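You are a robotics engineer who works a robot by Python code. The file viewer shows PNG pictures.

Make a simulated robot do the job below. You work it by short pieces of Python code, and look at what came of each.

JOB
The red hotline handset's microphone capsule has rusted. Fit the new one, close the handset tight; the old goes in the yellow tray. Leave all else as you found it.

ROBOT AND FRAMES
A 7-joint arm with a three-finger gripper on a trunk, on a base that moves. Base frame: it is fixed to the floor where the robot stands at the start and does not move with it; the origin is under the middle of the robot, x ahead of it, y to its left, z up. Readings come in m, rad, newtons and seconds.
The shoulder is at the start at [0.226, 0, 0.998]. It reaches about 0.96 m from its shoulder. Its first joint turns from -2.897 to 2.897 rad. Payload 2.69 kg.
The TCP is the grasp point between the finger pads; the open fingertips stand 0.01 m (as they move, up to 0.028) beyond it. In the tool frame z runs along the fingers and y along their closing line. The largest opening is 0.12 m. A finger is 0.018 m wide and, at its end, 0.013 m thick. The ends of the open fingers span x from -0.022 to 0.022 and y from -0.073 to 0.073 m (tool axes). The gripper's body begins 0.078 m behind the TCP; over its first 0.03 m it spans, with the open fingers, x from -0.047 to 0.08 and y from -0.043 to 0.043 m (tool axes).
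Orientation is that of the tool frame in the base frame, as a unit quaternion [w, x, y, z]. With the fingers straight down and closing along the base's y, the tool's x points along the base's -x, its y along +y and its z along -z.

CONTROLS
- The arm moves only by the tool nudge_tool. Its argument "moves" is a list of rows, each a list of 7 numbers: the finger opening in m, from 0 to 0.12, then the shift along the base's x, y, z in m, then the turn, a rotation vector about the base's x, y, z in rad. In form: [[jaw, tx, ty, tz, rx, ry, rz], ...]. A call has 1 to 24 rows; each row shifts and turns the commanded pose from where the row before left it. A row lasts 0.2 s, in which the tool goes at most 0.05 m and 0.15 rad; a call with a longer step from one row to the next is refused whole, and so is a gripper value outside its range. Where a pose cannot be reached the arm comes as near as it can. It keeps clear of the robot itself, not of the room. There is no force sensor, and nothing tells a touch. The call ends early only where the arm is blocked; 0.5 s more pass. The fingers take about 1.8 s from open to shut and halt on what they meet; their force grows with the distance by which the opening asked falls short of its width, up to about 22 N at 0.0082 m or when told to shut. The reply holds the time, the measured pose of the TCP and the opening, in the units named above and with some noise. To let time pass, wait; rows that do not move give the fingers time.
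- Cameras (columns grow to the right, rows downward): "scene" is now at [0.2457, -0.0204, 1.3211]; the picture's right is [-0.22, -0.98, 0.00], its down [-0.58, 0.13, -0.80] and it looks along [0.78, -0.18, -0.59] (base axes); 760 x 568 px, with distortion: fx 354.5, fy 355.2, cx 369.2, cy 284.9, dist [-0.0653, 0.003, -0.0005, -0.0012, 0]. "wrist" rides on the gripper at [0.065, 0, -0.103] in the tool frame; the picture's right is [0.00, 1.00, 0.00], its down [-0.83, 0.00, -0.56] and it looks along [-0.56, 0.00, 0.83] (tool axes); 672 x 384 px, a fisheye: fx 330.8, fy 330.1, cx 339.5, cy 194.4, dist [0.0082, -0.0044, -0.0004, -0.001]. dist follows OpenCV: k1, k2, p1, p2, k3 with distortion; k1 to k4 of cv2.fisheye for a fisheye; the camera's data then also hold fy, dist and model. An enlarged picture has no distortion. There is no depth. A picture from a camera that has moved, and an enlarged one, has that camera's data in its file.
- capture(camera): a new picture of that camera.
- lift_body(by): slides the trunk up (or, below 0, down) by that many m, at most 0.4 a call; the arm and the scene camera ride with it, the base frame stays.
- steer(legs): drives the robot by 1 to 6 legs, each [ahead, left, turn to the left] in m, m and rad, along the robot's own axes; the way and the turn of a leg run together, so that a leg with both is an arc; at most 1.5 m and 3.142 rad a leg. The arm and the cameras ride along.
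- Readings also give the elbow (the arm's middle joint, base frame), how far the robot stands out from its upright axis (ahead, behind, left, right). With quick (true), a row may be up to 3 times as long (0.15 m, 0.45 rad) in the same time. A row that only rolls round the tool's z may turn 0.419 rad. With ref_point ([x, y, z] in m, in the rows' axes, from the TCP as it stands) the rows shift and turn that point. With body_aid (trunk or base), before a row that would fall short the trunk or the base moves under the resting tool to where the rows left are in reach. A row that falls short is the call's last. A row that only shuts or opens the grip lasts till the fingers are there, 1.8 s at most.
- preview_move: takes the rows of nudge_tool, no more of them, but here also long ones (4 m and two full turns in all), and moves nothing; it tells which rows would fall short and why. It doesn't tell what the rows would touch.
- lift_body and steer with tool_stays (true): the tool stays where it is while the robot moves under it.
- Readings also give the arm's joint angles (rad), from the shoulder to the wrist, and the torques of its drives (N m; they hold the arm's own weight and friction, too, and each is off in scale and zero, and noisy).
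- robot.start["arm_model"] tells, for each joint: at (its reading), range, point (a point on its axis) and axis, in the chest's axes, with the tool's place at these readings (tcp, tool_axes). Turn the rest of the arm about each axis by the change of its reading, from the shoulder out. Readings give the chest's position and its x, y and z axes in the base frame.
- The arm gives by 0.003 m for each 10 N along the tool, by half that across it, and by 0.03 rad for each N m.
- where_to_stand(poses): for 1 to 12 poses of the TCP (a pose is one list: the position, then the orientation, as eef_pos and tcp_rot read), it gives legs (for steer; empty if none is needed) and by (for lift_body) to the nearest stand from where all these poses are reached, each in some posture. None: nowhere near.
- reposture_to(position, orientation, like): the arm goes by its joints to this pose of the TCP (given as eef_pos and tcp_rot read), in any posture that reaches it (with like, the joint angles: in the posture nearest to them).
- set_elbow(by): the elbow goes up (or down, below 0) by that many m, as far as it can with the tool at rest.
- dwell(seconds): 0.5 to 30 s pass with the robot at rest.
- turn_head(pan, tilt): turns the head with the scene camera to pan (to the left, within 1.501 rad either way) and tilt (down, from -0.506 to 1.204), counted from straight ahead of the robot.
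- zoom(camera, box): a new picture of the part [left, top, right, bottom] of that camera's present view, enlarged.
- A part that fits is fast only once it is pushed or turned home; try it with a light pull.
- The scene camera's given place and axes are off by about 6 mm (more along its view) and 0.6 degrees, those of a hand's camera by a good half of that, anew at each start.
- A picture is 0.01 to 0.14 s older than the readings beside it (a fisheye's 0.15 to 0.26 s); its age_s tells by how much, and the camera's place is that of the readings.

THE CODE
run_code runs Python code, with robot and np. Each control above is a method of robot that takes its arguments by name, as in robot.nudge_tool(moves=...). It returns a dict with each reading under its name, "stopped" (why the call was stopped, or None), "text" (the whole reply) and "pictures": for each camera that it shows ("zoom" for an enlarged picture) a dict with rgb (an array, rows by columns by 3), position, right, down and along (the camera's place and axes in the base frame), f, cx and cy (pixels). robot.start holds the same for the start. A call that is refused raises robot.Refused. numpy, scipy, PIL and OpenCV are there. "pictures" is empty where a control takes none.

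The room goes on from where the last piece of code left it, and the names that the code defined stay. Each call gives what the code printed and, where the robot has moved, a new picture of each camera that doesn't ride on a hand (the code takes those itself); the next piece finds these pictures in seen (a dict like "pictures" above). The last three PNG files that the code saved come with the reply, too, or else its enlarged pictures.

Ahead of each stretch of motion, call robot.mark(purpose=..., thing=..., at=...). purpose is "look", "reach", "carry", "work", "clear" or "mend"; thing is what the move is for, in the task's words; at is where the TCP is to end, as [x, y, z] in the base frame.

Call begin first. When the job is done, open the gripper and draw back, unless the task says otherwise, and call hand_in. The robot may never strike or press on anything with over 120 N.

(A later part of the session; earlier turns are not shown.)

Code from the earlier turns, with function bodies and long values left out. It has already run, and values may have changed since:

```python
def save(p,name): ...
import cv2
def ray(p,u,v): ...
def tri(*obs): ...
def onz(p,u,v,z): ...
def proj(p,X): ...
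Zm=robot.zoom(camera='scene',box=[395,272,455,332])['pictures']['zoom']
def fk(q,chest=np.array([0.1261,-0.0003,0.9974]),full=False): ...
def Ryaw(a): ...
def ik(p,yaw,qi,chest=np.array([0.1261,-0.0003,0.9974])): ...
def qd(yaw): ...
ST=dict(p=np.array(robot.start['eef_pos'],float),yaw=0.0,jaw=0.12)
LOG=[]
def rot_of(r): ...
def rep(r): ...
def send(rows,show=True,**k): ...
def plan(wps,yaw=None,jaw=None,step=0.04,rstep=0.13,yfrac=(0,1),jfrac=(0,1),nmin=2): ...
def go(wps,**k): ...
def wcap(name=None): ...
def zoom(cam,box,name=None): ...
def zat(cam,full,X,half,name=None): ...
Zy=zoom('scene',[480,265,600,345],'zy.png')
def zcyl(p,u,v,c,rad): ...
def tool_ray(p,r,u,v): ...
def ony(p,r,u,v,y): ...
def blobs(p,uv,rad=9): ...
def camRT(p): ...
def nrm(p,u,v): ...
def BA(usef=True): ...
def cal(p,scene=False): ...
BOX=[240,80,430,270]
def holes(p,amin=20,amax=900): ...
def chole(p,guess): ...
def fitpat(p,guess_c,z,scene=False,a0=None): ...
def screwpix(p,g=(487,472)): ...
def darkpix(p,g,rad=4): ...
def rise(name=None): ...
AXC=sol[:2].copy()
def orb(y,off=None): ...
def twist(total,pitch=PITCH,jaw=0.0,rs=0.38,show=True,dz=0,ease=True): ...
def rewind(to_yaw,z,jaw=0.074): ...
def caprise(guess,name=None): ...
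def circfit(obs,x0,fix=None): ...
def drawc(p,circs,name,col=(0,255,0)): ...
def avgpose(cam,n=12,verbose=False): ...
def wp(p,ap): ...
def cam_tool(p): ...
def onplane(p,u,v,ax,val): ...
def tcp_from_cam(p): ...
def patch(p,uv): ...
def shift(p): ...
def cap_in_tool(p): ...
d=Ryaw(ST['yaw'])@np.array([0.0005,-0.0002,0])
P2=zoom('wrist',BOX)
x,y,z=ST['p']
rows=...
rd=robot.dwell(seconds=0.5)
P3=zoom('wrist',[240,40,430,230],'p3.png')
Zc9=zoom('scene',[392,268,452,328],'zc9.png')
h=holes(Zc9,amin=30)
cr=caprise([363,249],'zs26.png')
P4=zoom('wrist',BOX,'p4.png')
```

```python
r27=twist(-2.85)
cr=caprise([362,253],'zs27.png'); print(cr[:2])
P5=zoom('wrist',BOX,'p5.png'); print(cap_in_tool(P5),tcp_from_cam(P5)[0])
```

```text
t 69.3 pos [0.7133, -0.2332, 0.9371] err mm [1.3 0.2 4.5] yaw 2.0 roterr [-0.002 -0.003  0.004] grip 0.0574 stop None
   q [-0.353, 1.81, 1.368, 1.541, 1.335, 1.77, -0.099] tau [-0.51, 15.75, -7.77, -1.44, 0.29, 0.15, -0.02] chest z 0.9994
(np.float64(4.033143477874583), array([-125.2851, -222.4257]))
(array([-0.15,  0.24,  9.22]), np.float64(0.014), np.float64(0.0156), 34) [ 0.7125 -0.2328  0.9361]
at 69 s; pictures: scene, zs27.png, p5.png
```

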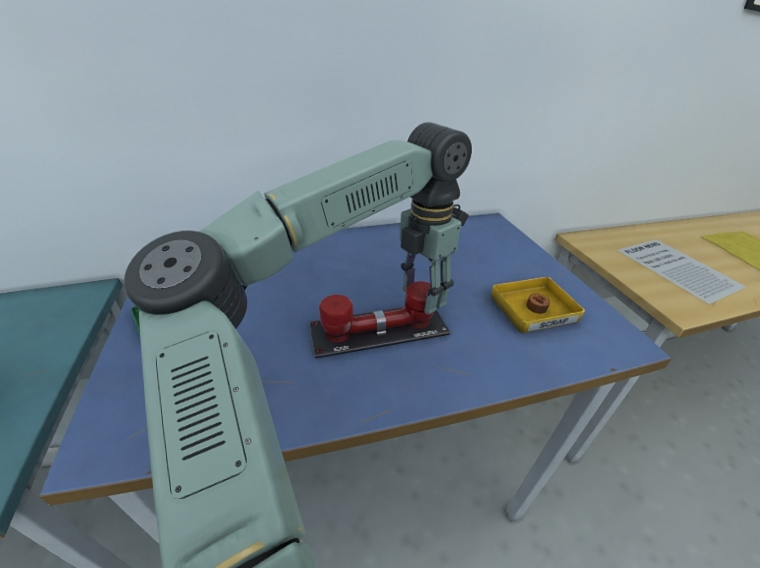

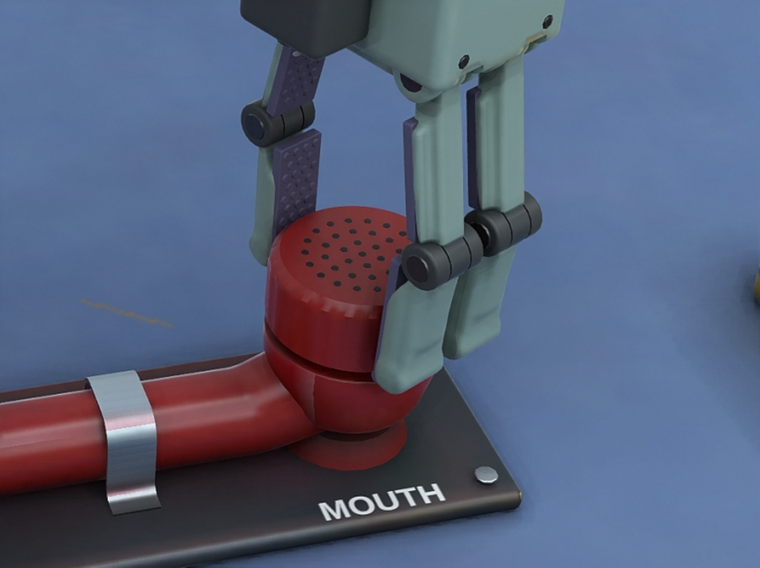

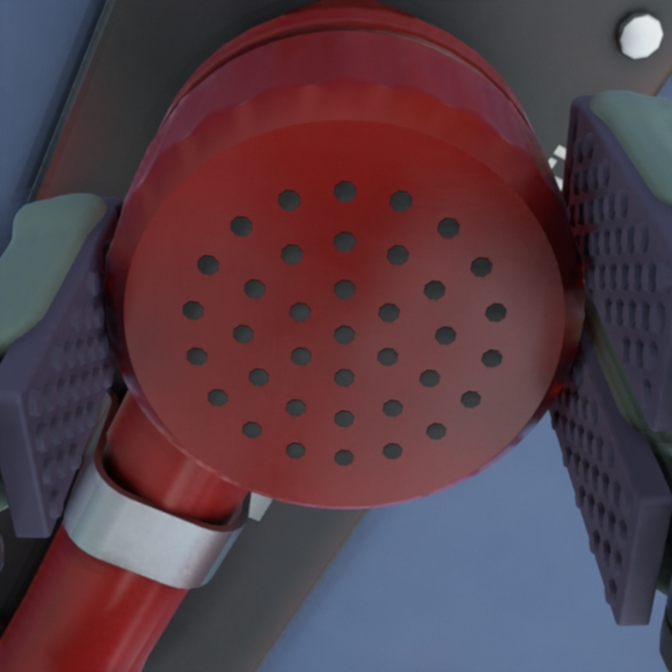

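```python
r28=twist(-2.95,dz=0.0018); ON=5.8
cr=caprise([362,256]); print(cr[:2]); print(cap_in_tool(zoom('wrist',BOX)))
OFF=np.zeros(2)
r29=rewind(4.85,0.9325)
print(cap_in_tool(zoom('wrist',BOX)))
r30=twist(-5.8,rs=0.40); ON+=5.8
cr=caprise([362,259],'zs30.png'); print(cr[:2])
P6=zoom('wrist',BOX,'p6.png'); print(cap_in_tool(P6),tcp_from_cam(P6)[0])
```

```text
t 71.4 pos [0.7115, -0.2345, 0.936] err mm [ 0.1 -1.2  2.5] yaw -0.95 roterr [ 0.     0.004 -0.009] grip 0.0574 stop None
   q [-0.342, 1.773, 1.333, 1.538, 1.367, 1.81, 2.854] tau [-1.76, 17.29, -9.02, -1.48, 0.46, 0.49, 0.03] chest z 0.9987
(np.float64(3.2160635801355997), array([-125.7101, -220.4108]))
(array([-0.15,  0.2 ,  9.25]), np.float64(0.016), np.float64(0.0154), 37)
t 76.8 pos [0.7118, -0.2336, 0.9339] err mm [ 0.1 -0.3  1.4] yaw 4.85 roterr [ 0.003  0.    -0.   ] grip 0.0574 stop None
   q [-0.372, 2.016, 1.58, 1.543, 1.127, 1.576, -2.878] tau [-0.23, 17.14, -8.78, -3.67, 0.19, -0.04, -0.04] chest z 0.9989
(array([-0.64,  0.29,  7.26]), np.float64(-0.462), np.float64(-0.1129), 37)
t 80.4 pos [0.7117, -0.2337, 0.9316] err mm [-0.  -0.4  0.9] yaw -0.95 roterr [ 0.003  0.001 -0.003] grip 0.0574 stop None
   q [-0.347, 1.791, 1.358, 1.543, 1.349, 1.787, 2.85] tau [-1.59, 17.69, -9.56, -1.95, 0.55, 0.54, -0.06] chest z 0.9977
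(np.float64(1.4482603809028636), array([-126.355 , -216.0514]))
(array([-0.54,  0.27,  7.24]), np.float64(-0.461), np.float64(-0.1122), 37) [ 0.7116 -0.2335  0.9316]
at 80 s; pictures: scene, zs30.png, p6.png
```

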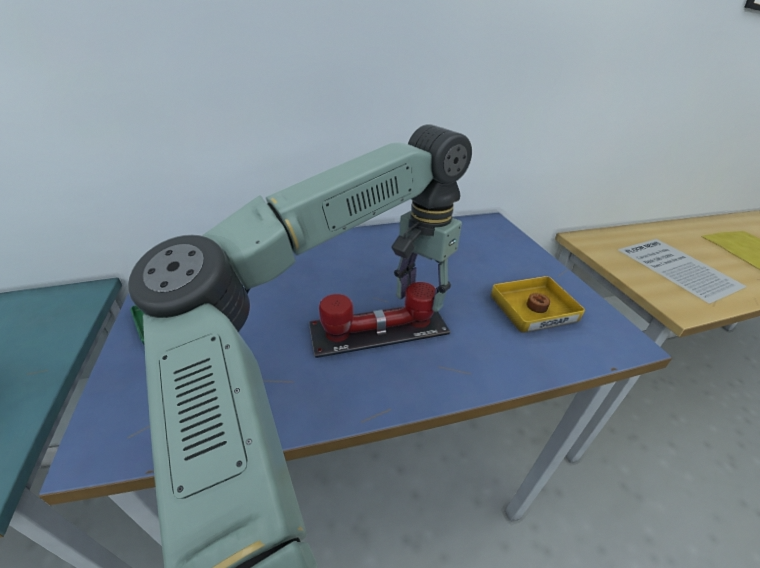

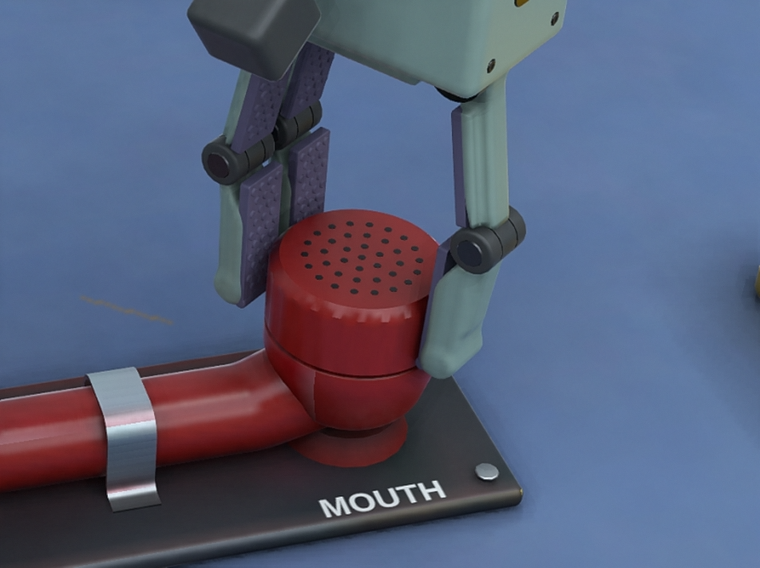

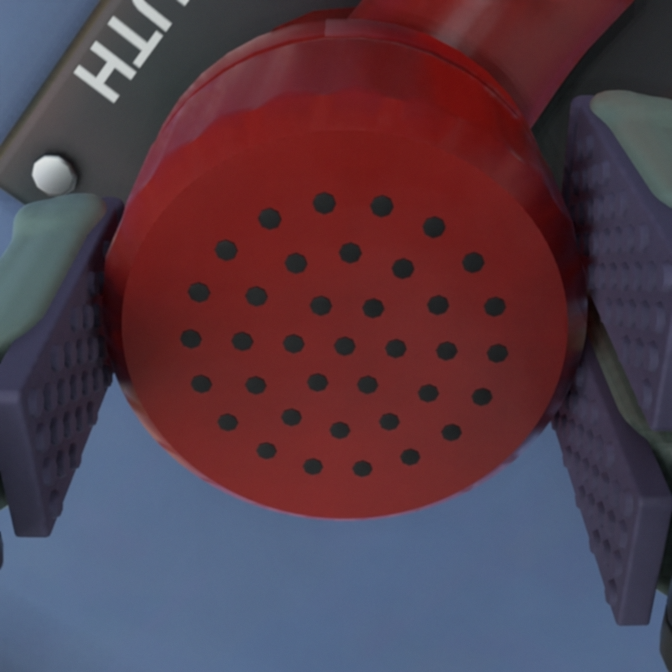

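```python
r31=rewind(4.6,0.9308)
ref=cap_in_tool(zoom('wrist',BOX)); print(ref)
r32=twist(-3.6,rs=0.40); ON+=3.6
print(caprise([362,261])[:2],cap_in_tool(zoom('wrist',BOX)))
for k in range(6):
    if abs(LOG[-1][1]['joint torques'][6])>0.25: break
    rr=twist(-0.24,rs=0.12,ease=False); ON+=0.24
    print('ON',round(ON,2),cap_in_tool(zoom('wrist',BOX)))
cr=caprise([362,262],'zs33.png'); print(cr[:2])
P7=zoom('wrist',BOX,'p7.png')
```

```text
t 85.5 pos [0.7122, -0.2334, 0.9316] err mm [ 0.5 -0.1  0.8] yaw 4.6 roterr [ 0.004 -0.002 -0.001] grip 0.0566 stop None
   q [-0.37, 1.969, 1.532, 1.543, 1.176, 1.618, -2.648] tau [-0.29, 16.58, -9.38, -3.33, 0.04, 0.01, 0.08] chest z 0.9975
(array([-0.58, -0.09,  7.27]), np.float64(-0.144), np.float64(-0.145), 37)
t 88.1 pos [0.7117, -0.2332, 0.9305] err mm [-0.   0.1  0.8] yaw 1.0 roterr [-0.003  0.005 -0.008] grip 0.0566 stop None
   q [-0.351, 1.801, 1.372, 1.545, 1.337, 1.77, 0.909] tau [-1.09, 17.95, -10.04, -1.94, 0.48, 0.09, -0.05] chest z 0.9976
(np.float64(9.078257796907254), array([-142.7913, -234.867 ])) (array([-0.5 , -0.08,  7.2 ]), np.float64(-0.144), np.float64(-0.1447), 37)
t 89.2 pos [0.7117, -0.2332, 0.9304] err mm [-0.   0.1  0.8] yaw 0.76 roterr [-0.002  0.006 -0.   ] grip 0.0566 stop None
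   q [-0.347, 1.789, 1.36, 1.543, 1.349, 1.784, 1.14] tau [-0.57, 18.92, -10.52, -2.29, 0.18, 0.09, 0.01] chest z 0.9975
ON 15.44 (array([-0.47, -0.05,  7.17]), np.float64(-0.145), np.float64(-0.1451), 37)
t 90.4 pos [0.7116, -0.2332, 0.9303] err mm [-0.1  0.1  0.8] yaw 0.52 roterr [ 0.001  0.004 -0.006] grip 0.0566 stop None
   q [-0.354, 1.817, 1.389, 1.546, 1.323, 1.754, 1.389] tau [-0.89, 19.8, -11.17, -2.25, 0.63, -0.21, -0.07] chest z 0.9986
ON 15.68 (array([-0.55, -0.07,  7.26]), np.float64(-0.145), np.float64(-0.1449), 37)
t 91.2 pos [0.7116, -0.2331, 0.9303] err mm [-0.1  0.2  0.9] yaw 0.28 roterr [-0.001  0.004  0.001] grip 0.0566 stop None
   q [-0.351, 1.803, 1.375, 1.545, 1.335, 1.77, 1.621] tau [-1.41, 20.28, -12.15, -2.98, 0.77, 0.08, 0.03] chest z 0.9986
ON 15.92 (array([-0.54, -0.07,  7.26]), np.float64(-0.145), np.float64(-0.1443), 37)
t 91.9 pos [0.7116, -0.233, 0.9302] err mm [-0.1  0.3  0.9] yaw 0.04 roterr [ 0.002  0.004 -0.006] grip 0.0566 stop None
   q [-0.347, 1.791, 1.361, 1.546, 1.349, 1.782, 1.862] tau [-1.12, 20.57, -12.81, -2.52, 0.6, -0.3, 0.01] chest z 0.9986
ON 16.16 (array([-0.62, -0.08,  7.34]), np.float64(-0.145), np.float64(-0.1442), 37)
t 92.6 pos [0.7116, -0.2329, 0.9302] err mm [-0.1  0.4  0.9] yaw -0.2 roterr [ 0.002  0.004 -0.004] grip 0.0566 stop None
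   q [-0.356, 1.819, 1.393, 1.548, 1.321, 1.751, 2.11] tau [-2.14, 20.63, -12.25, -3.47, 0.85, 0.28, -0.04] chest z 0.9995
ON 16.4 (array([-0.54, -0.07,  7.29]), np.float64(-0.144), np.float64(-0.1441), 37)
t 93.3 pos [0.7116, -0.2328, 0.9301] err mm [-0.1  0.5  0.9] yaw -0.44 roterr [ 0.004  0.001 -0.001] grip 0.0566 stop None
   q [-0.353, 1.803, 1.379, 1.548, 1.337, 1.766, 2.342] tau [-2.47, 20.38, -11.96, -3.1, 0.94, 0.45, 0.02] chest z 0.9995
ON 16.64 (array([-0.53, -0.07,  7.26]), np.float64(-0.144), np.float64(-0.1438), 37)
(np.float64(-0.5085599577867871), array([-126.6264, -211.2259]))
at 93 s; pictures: scene, zs33.png, p7.png
```

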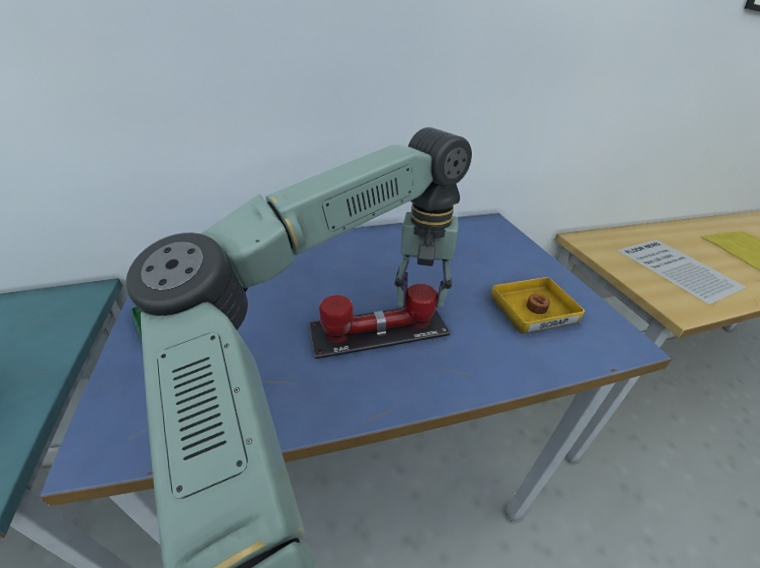

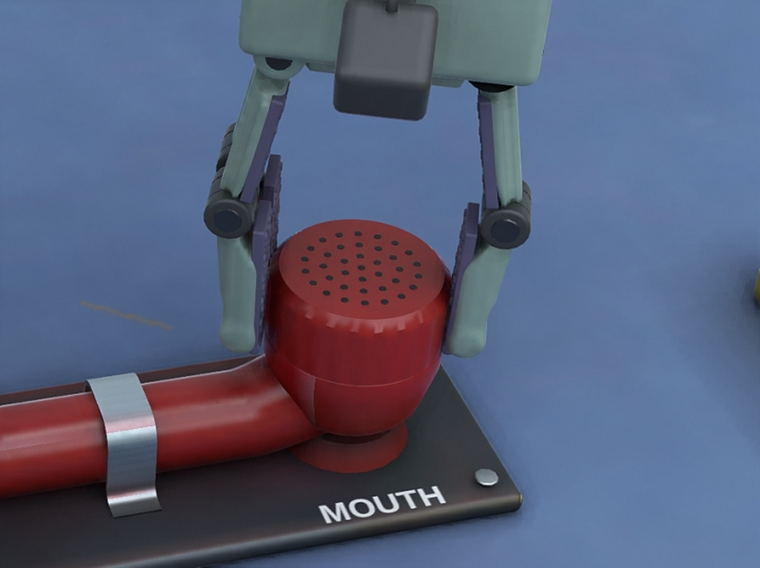

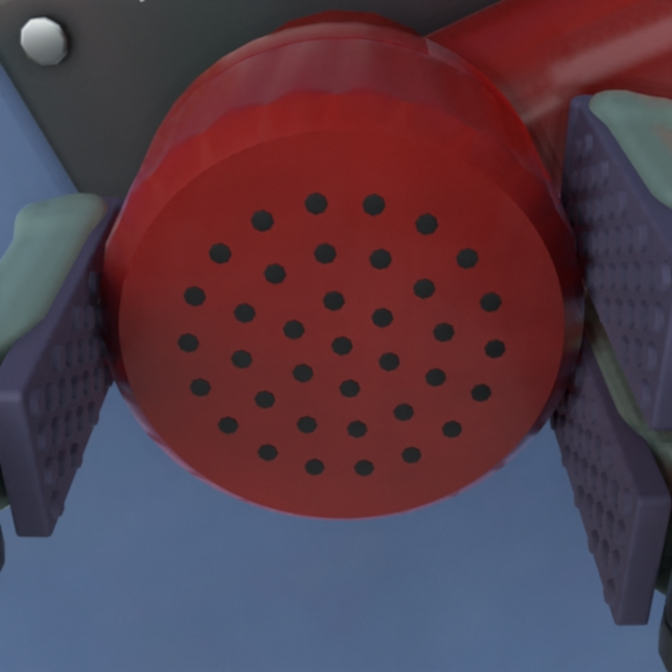

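```python
Zm2=zoom('scene',[395,272,455,332],'zm2.png'); save(Zm,'zm.png')
def tmatch(a,b,box,m=16):
    x0,y0,x1,y1=box; A=cv2.cvtColor(a['rgb'],cv2.COLOR_RGB2GRAY).astype(np.float32); B=cv2.cvtColor(b['rgb'],cv2.COLOR_RGB2GRAY).astype(np.float32)
    res=cv2.matchTemplate(B[y0-m:y1+m,x0-m:x1+m],A[y0:y1,x0:x1],cv2.TM_CCOEFF_NORMED); j,i=np.unravel_index(res.argmax(),res.shape)
    sub=lambda l,c,r:0.5*(l-r)/(l-2*c+r)
    return np.round([i-m+sub(*res[j,i-1:i+2]),j-m+sub(*res[j-1:j+2,i]),res.max()],2)
print('screw',tmatch(Zm,Zm2,(540,515,582,550)),'cup',tmatch(Zm,Zm2,(230,400,430,530)))
print(chole(Zm,[352,182]),chole(Zm2,[352,190]),Zm['position'],Zm2['position'],Zm['cy'],Zm2['cy'])
for p in (Zm,Zm2):
    h=holes(p,amin=30); P=np.array([onz(cal(p,True),u,v,0.9215)[:2] for u,v,_ in h]); c=P[np.argmin(np.linalg.norm(P-P.mean(0),axis=1))]; P-=c
    rad=np.round(np.linalg.norm(P,axis=1)/0.006); an=np.arctan2(P[:,1],P[:,0]); print(c,len(h),np.angle(np.exp(6j*an[rad==1]).sum())/6,np.angle(np.exp(6j*an[rad==2]*2).sum())/12)
```

```text
screw [-0.75  7.05  0.99] cup [-0.56  7.01  0.98]
[351.6389 181.0694] [350.7079 189.9888] [ 0.2457 -0.0204  1.3211] [ 0.2462 -0.0208  1.323 ] 121.8 121.8
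[0. 0.] 38 -0.5146183671256155 0.009900993212740627
[0. 0.] 38 -0.2917318728980283 0.23115013168915002
at 93 s; pictures: zm2.png, zm.png
```

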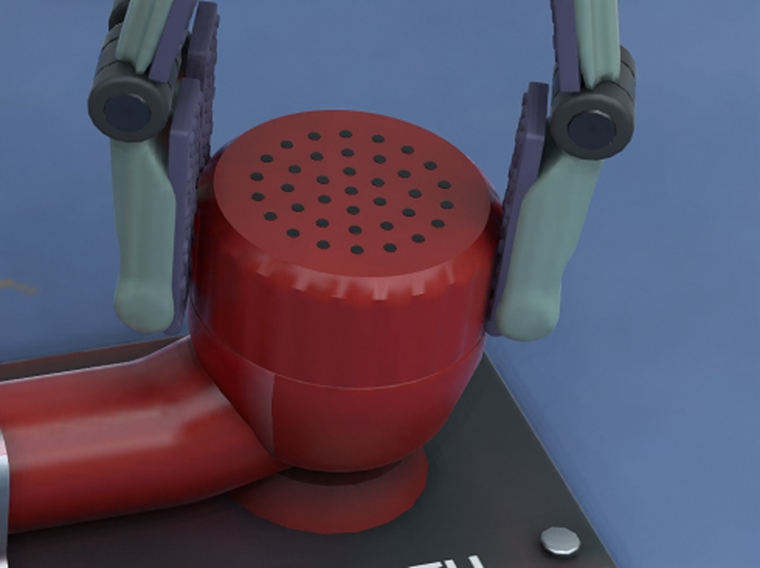

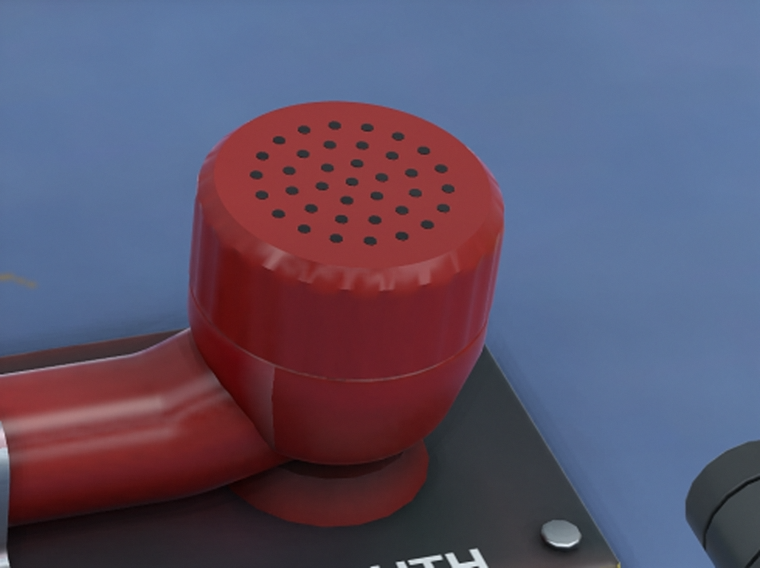

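```python
for k in range(4):
    rr=twist(-0.13,rs=0.14,ease=False,dz=-0.0002); ON+=0.13
    print('ON',round(ON,2),cap_in_tool(zoom('wrist',BOX)))
    if abs(rr['joint torques'][6])>0.25: break
Zm3=zoom('scene',[395,272,455,332],'zm3.png')
print('cup',tmatch(Zm,Zm3,(230,400,430,530)),chole(Zm3,[352,190]))
```

```text
t 93.8 pos [0.7116, -0.2328, 0.93] err mm [-0.1  0.5  1. ] yaw -0.57 roterr [ 0.003  0.003 -0.004] grip 0.0566 stop None
   q [-0.349, 1.796, 1.372, 1.548, 1.346, 1.775, 2.473] tau [-0.55, 20.52, -12.35, -3.01, 0.66, 0.13, -0.05] chest z 0.9995
ON 16.77 (array([-0.53, -0.07,  7.28]), np.float64(-0.144), np.float64(-0.1434), 37)
t 94.3 pos [0.7117, -0.2328, 0.93] err mm [-0.   0.5  1.3] yaw -0.7 roterr [0.004 0.001 0.   ] grip 0.0566 stop None
   q [-0.349, 1.789, 1.365, 1.548, 1.353, 1.782, 2.595] tau [-0.06, 21.11, -12.54, -2.8, 0.51, -0.26, 0.07] chest z 0.9995
ON 16.9 (array([-0.52, -0.06,  7.28]), np.float64(-0.143), np.float64(-0.1431), 37)
t 94.8 pos [0.7117, -0.2327, 0.93] err mm [-0.   0.6  1.5] yaw -0.83 roterr [0.003 0.003 0.003] grip 0.0566 stop None
   q [-0.347, 1.782, 1.358, 1.55, 1.361, 1.787, 2.723] tau [-0.03, 20.65, -12.61, -2.78, 0.56, -0.38, 0.04] chest z 0.9995
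ON 17.03 (array([-0.52, -0.06,  7.28]), np.float64(-0.143), np.float64(-0.1432), 37)
t 95.3 pos [0.7109, -0.2336, 0.9301] err mm [-0.8 -0.3  1.9] yaw -0.96 roterr [0.003 0.001 0.001] grip 0.0566 stop None
   q [-0.347, 1.773, 1.351, 1.55, 1.368, 1.794, 2.852] tau [-0.49, 20.23, -11.35, -2.1, 0.46, -0.4, 0.06] chest z 0.9996
ON 17.16 (array([-0.54, -0.06,  7.29]), np.float64(-0.143), np.float64(-0.1432), 37)
cup [-0.89  7.37  0.98] [350.2247 191.0899]
at 95 s; pictures: scene, zm3.png
```

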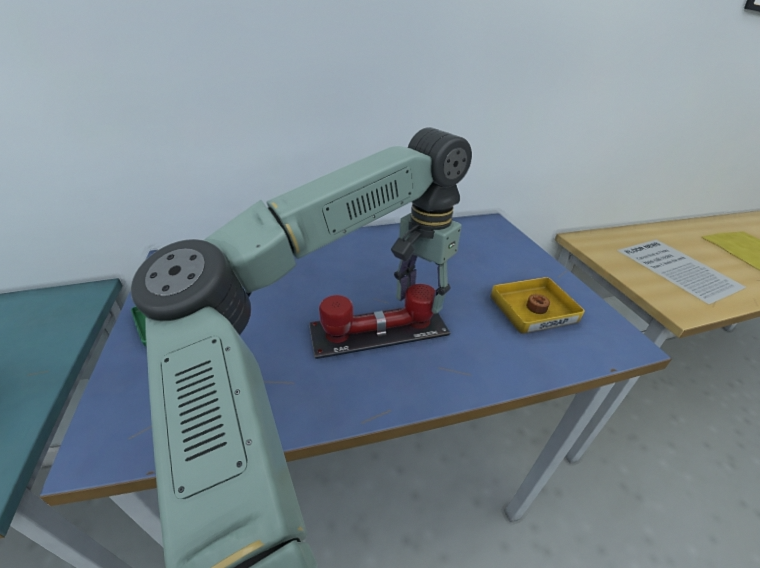

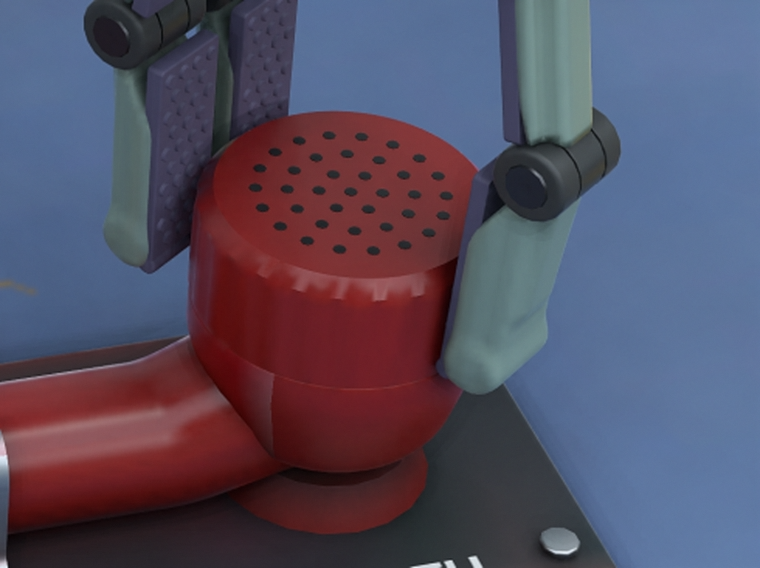

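```python
r34=rewind(2.7,0.9295)
ref=cap_in_tool(zoom('wrist',BOX)); print(ref)
for k in range(4):
    rr=twist(-0.25,rs=0.13,ease=False); ON+=0.25
    ci=cap_in_tool(zoom('wrist',BOX)); print('ON',round(ON,2),ci)
    if abs(rr['joint torques'][6])>0.25 or abs(ci[1]-ref[1])>0.02: break
Zm4=zoom('scene',[395,272,455,332],'zm4.png')
print('cup',tmatch(Zm,Zm4,(230,430,330,530)),chole(Zm4,[352,188]),Zm4['position'])
```

```text
t 99.9 pos [0.7131, -0.2343, 0.9337] err mm [ 1.4 -1.   4.2] yaw 2.7 roterr [-0.002  0.    -0.002] grip 0.0571 stop None
   q [-0.368, 1.936, 1.496, 1.539, 1.208, 1.651, -0.756] tau [0.45, 15.65, -7.25, -2.31, 0.09, 0.07, -0.09] chest z 0.9958
(array([-0.22,  0.05, 11.21]), np.float64(0.375), np.float64(0.0257), 37)
t 100.8 pos [0.7118, -0.2352, 0.9337] err mm [ 0.1 -1.9  4.3] yaw 2.45 roterr [-0.002 -0.006  0.013] grip 0.0567 stop None
   q [-0.368, 1.916, 1.477, 1.543, 1.23, 1.663, -0.529] tau [-0.21, 16.0, -7.62, -1.02, -0.17, 0.71, 0.54] chest z 0.9957
ON 17.41 (array([-1.51, -0.11, 10.65]), np.float64(0.277), np.float64(-0.0714), 35)
cup [-1.47 -5.21  0.98] [350.1649 177.7938] [ 0.2456 -0.0206  1.3197]
at 101 s; pictures: scene, zm4.png
```

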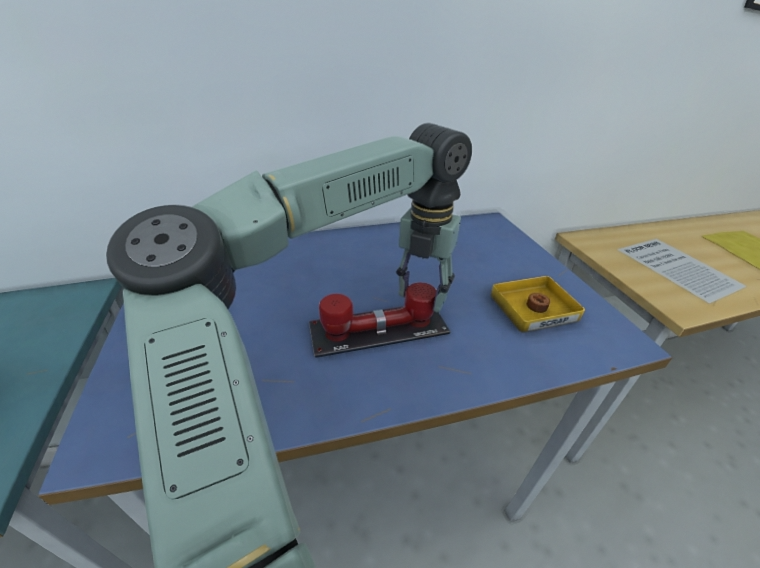

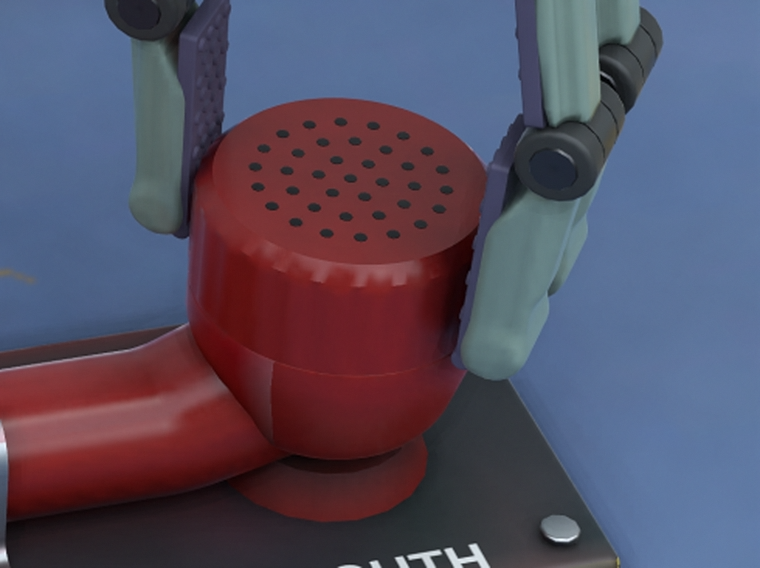

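```python
def world_ang(p):
    h=holes(p,amin=30); P=np.array([onz(cal(p,True),u,v,0.9213)[:2] for u,v,_ in h]); c=P[np.argmin(np.linalg.norm(P-np.median(P,axis=0),axis=1))].copy(); P=P-c
    rad=np.round(np.linalg.norm(P,axis=1)/0.006); an=np.arctan2(P[:,1],P[:,0]); return round(np.angle(np.exp(6j*an[rad==1]).sum())/6,3),round(np.angle(np.exp(12j*an[rad==2]).sum())/12,3)
print([world_ang(p) for p in (Zm,Zm2,Zm3,Zm4)])
r35=send([[0,0,0,0.002,0,0,-0.06],[0,0,0,0.001,0,0,-0.08],[0,0,0,0,0,0,0]])
print(cap_in_tool(zoom('wrist',BOX,'p8.png')))
Zm5=zoom('scene',[395,272,455,332],'zm5.png'); print(world_ang(Zm5))
```

```text
[(np.float64(-0.515), np.float64(0.01)), (np.float64(-0.292), np.float64(0.231)), (np.float64(0.234), np.float64(0.231)), (np.float64(0.1), np.float64(0.101))]
t 102.4 pos [0.7124, -0.2331, 0.9333] err mm [0.7 0.2 0.9] yaw 2.31 roterr [-0.002  0.001  0.006] grip 0.0567 stop None
   q [-0.367, 1.904, 1.464, 1.539, 1.237, 1.681, -0.384] tau [-0.48, 19.49, -11.37, -3.24, 0.22, -0.17, 0.35] chest z 0.9956
(array([ 0.11,  0.4 , 11.  ]), np.float64(0.116), np.float64(0.1155), 30)
(np.float64(0.101), np.float64(0.102))
at 102 s; pictures: scene, p8.png, zm5.png
```

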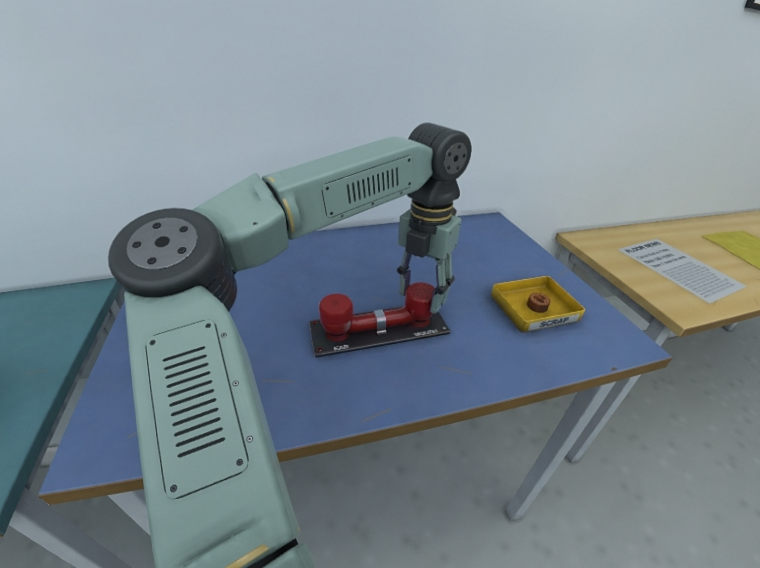

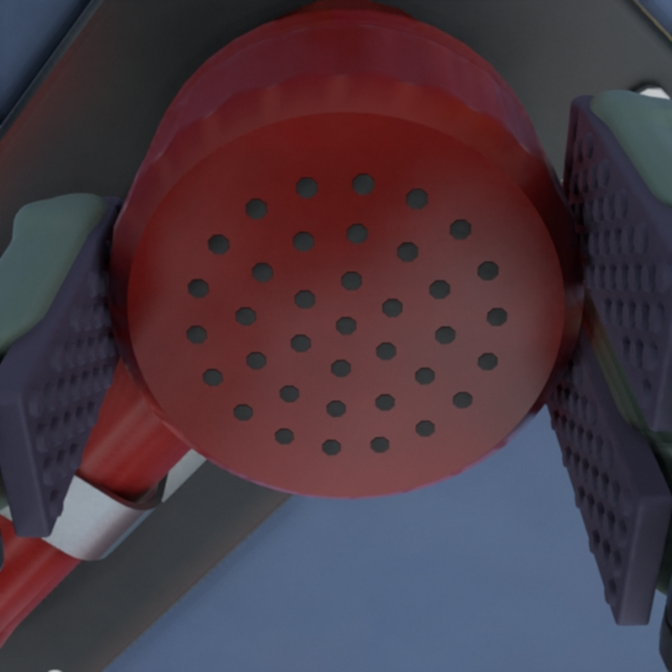

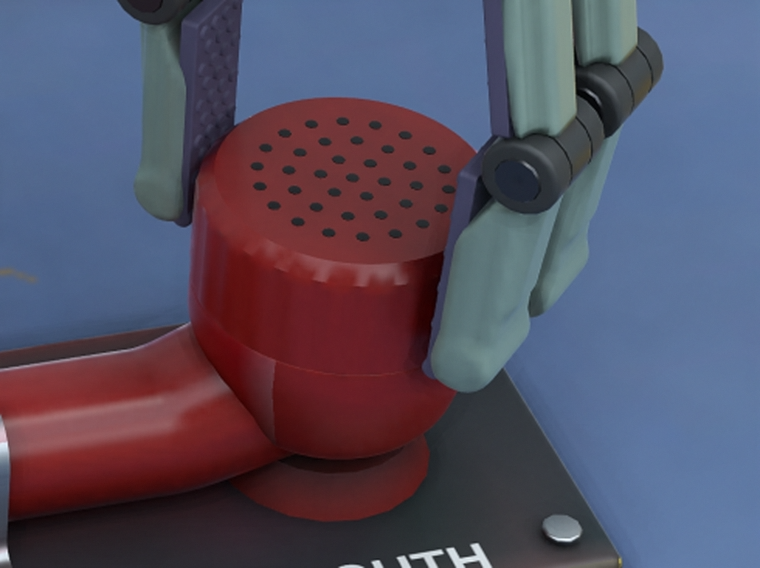

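```python
x,y,z=ST['p']
robot.mark(purpose='clear',thing='closed handset',at=[0.66,-0.26,1.02])
send([[0.085,0,0,0,0,0,0]])
r36=go([[x,y,0.965],[x-0.012,y-0.006,0.998],[0.66,-0.26,1.02]],jaw=0.11,step=0.035,jfrac=(0.3,1))
Ze=zoom('scene',[295,255,465,380],'ze.png'); Zm6=zoom('scene',[395,272,455,332],'zm6.png'); print(world_ang(Zm6))
Zy4=zoom('scene',[480,265,600,345],'zy4.png')
print(tmatch(Zy,Zy4,(200,330,660,470)))
```

```text
t 104.0 pos [0.7116, -0.2342, 0.934] err mm [-0.1 -0.9  1.6] yaw 2.31 roterr [-0.002  0.001 -0.004] grip 0.0851 stop None
   q [-0.367, 1.904, 1.463, 1.538, 1.237, 1.682, -0.375] tau [-0.61, 16.79, -9.0, -2.39, 0.14, -0.15, -0.08] chest z 0.9957
t 105.5 pos [0.6598, -0.2596, 1.0218] err mm [-0.2  0.4  1.8] yaw 2.31 roterr [ 0.     0.    -0.004] grip 0.1099 stop None
   q [-0.325, 2.037, 1.353, 1.529, 1.103, 1.785, -0.473] tau [0.41, 15.08, -8.6, -3.5, -0.04, -0.02, 0.02] chest z 0.9957
(np.float64(0.103), np.float64(0.102))
[ 3.61 -7.8   0.92]
at 105 s; pictures: scene, ze.png, zm6.png, zy4.png
```

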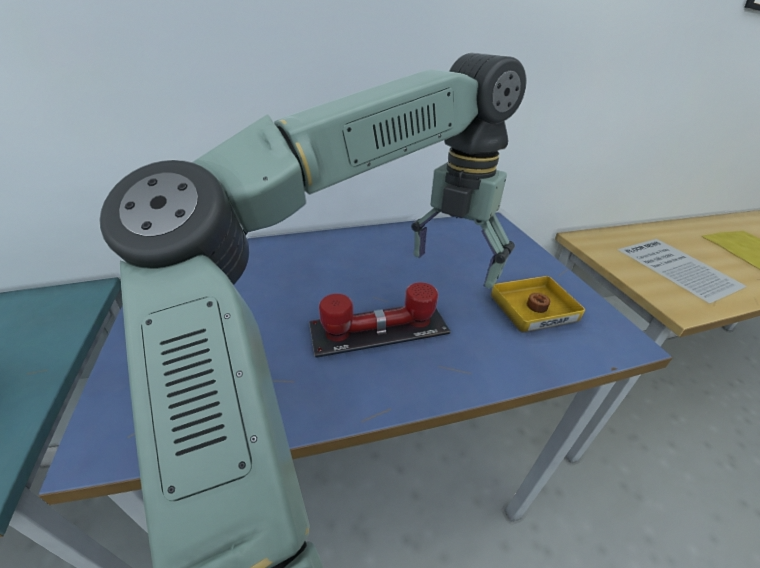

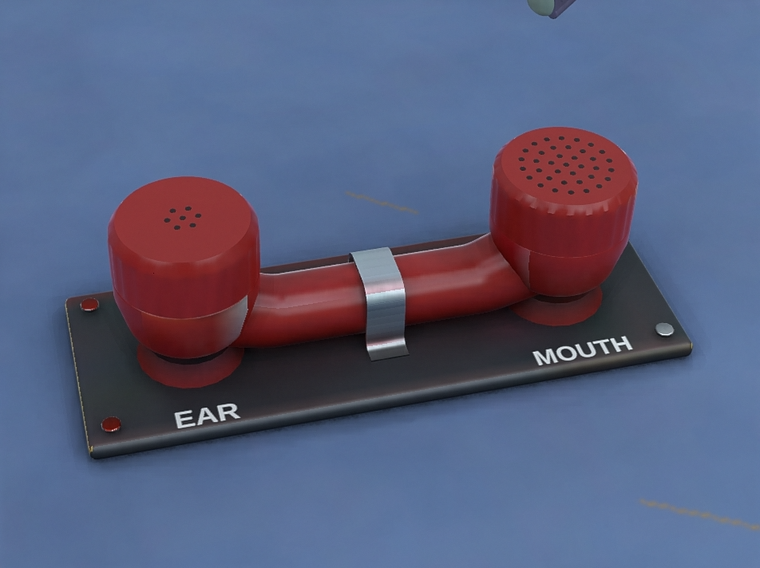

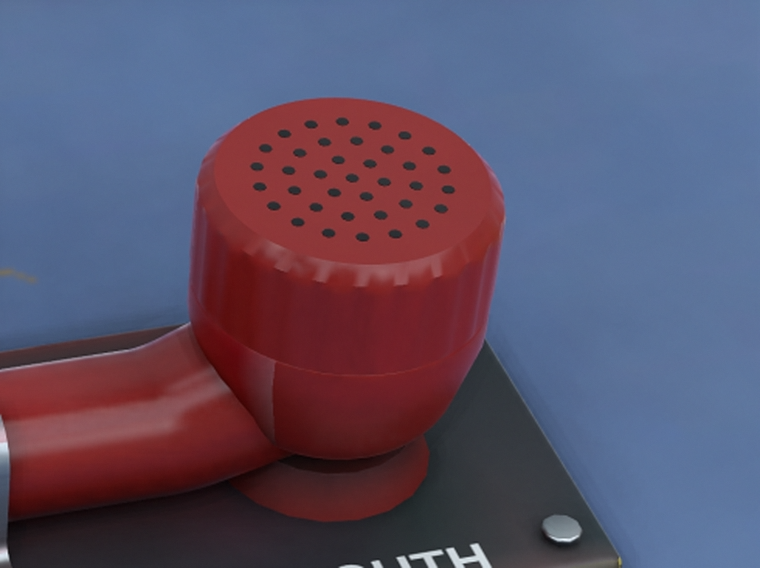

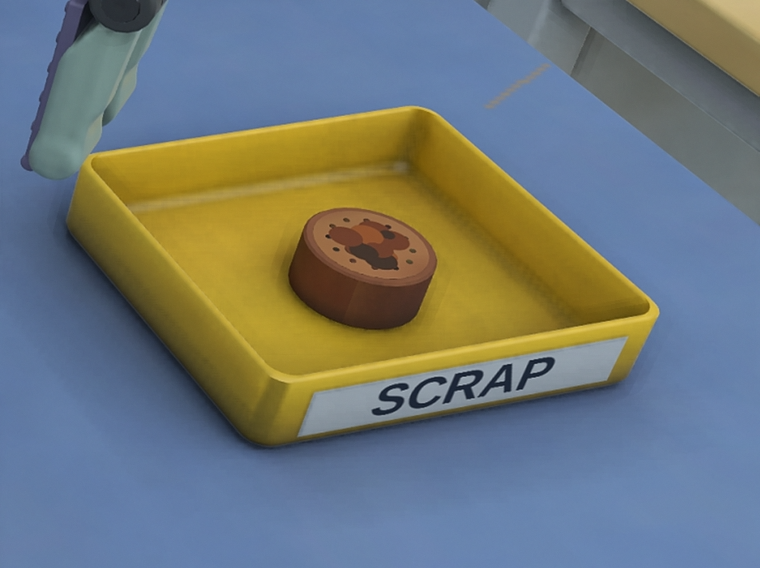

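Request:
hand_in()

```text
Handed in.
```

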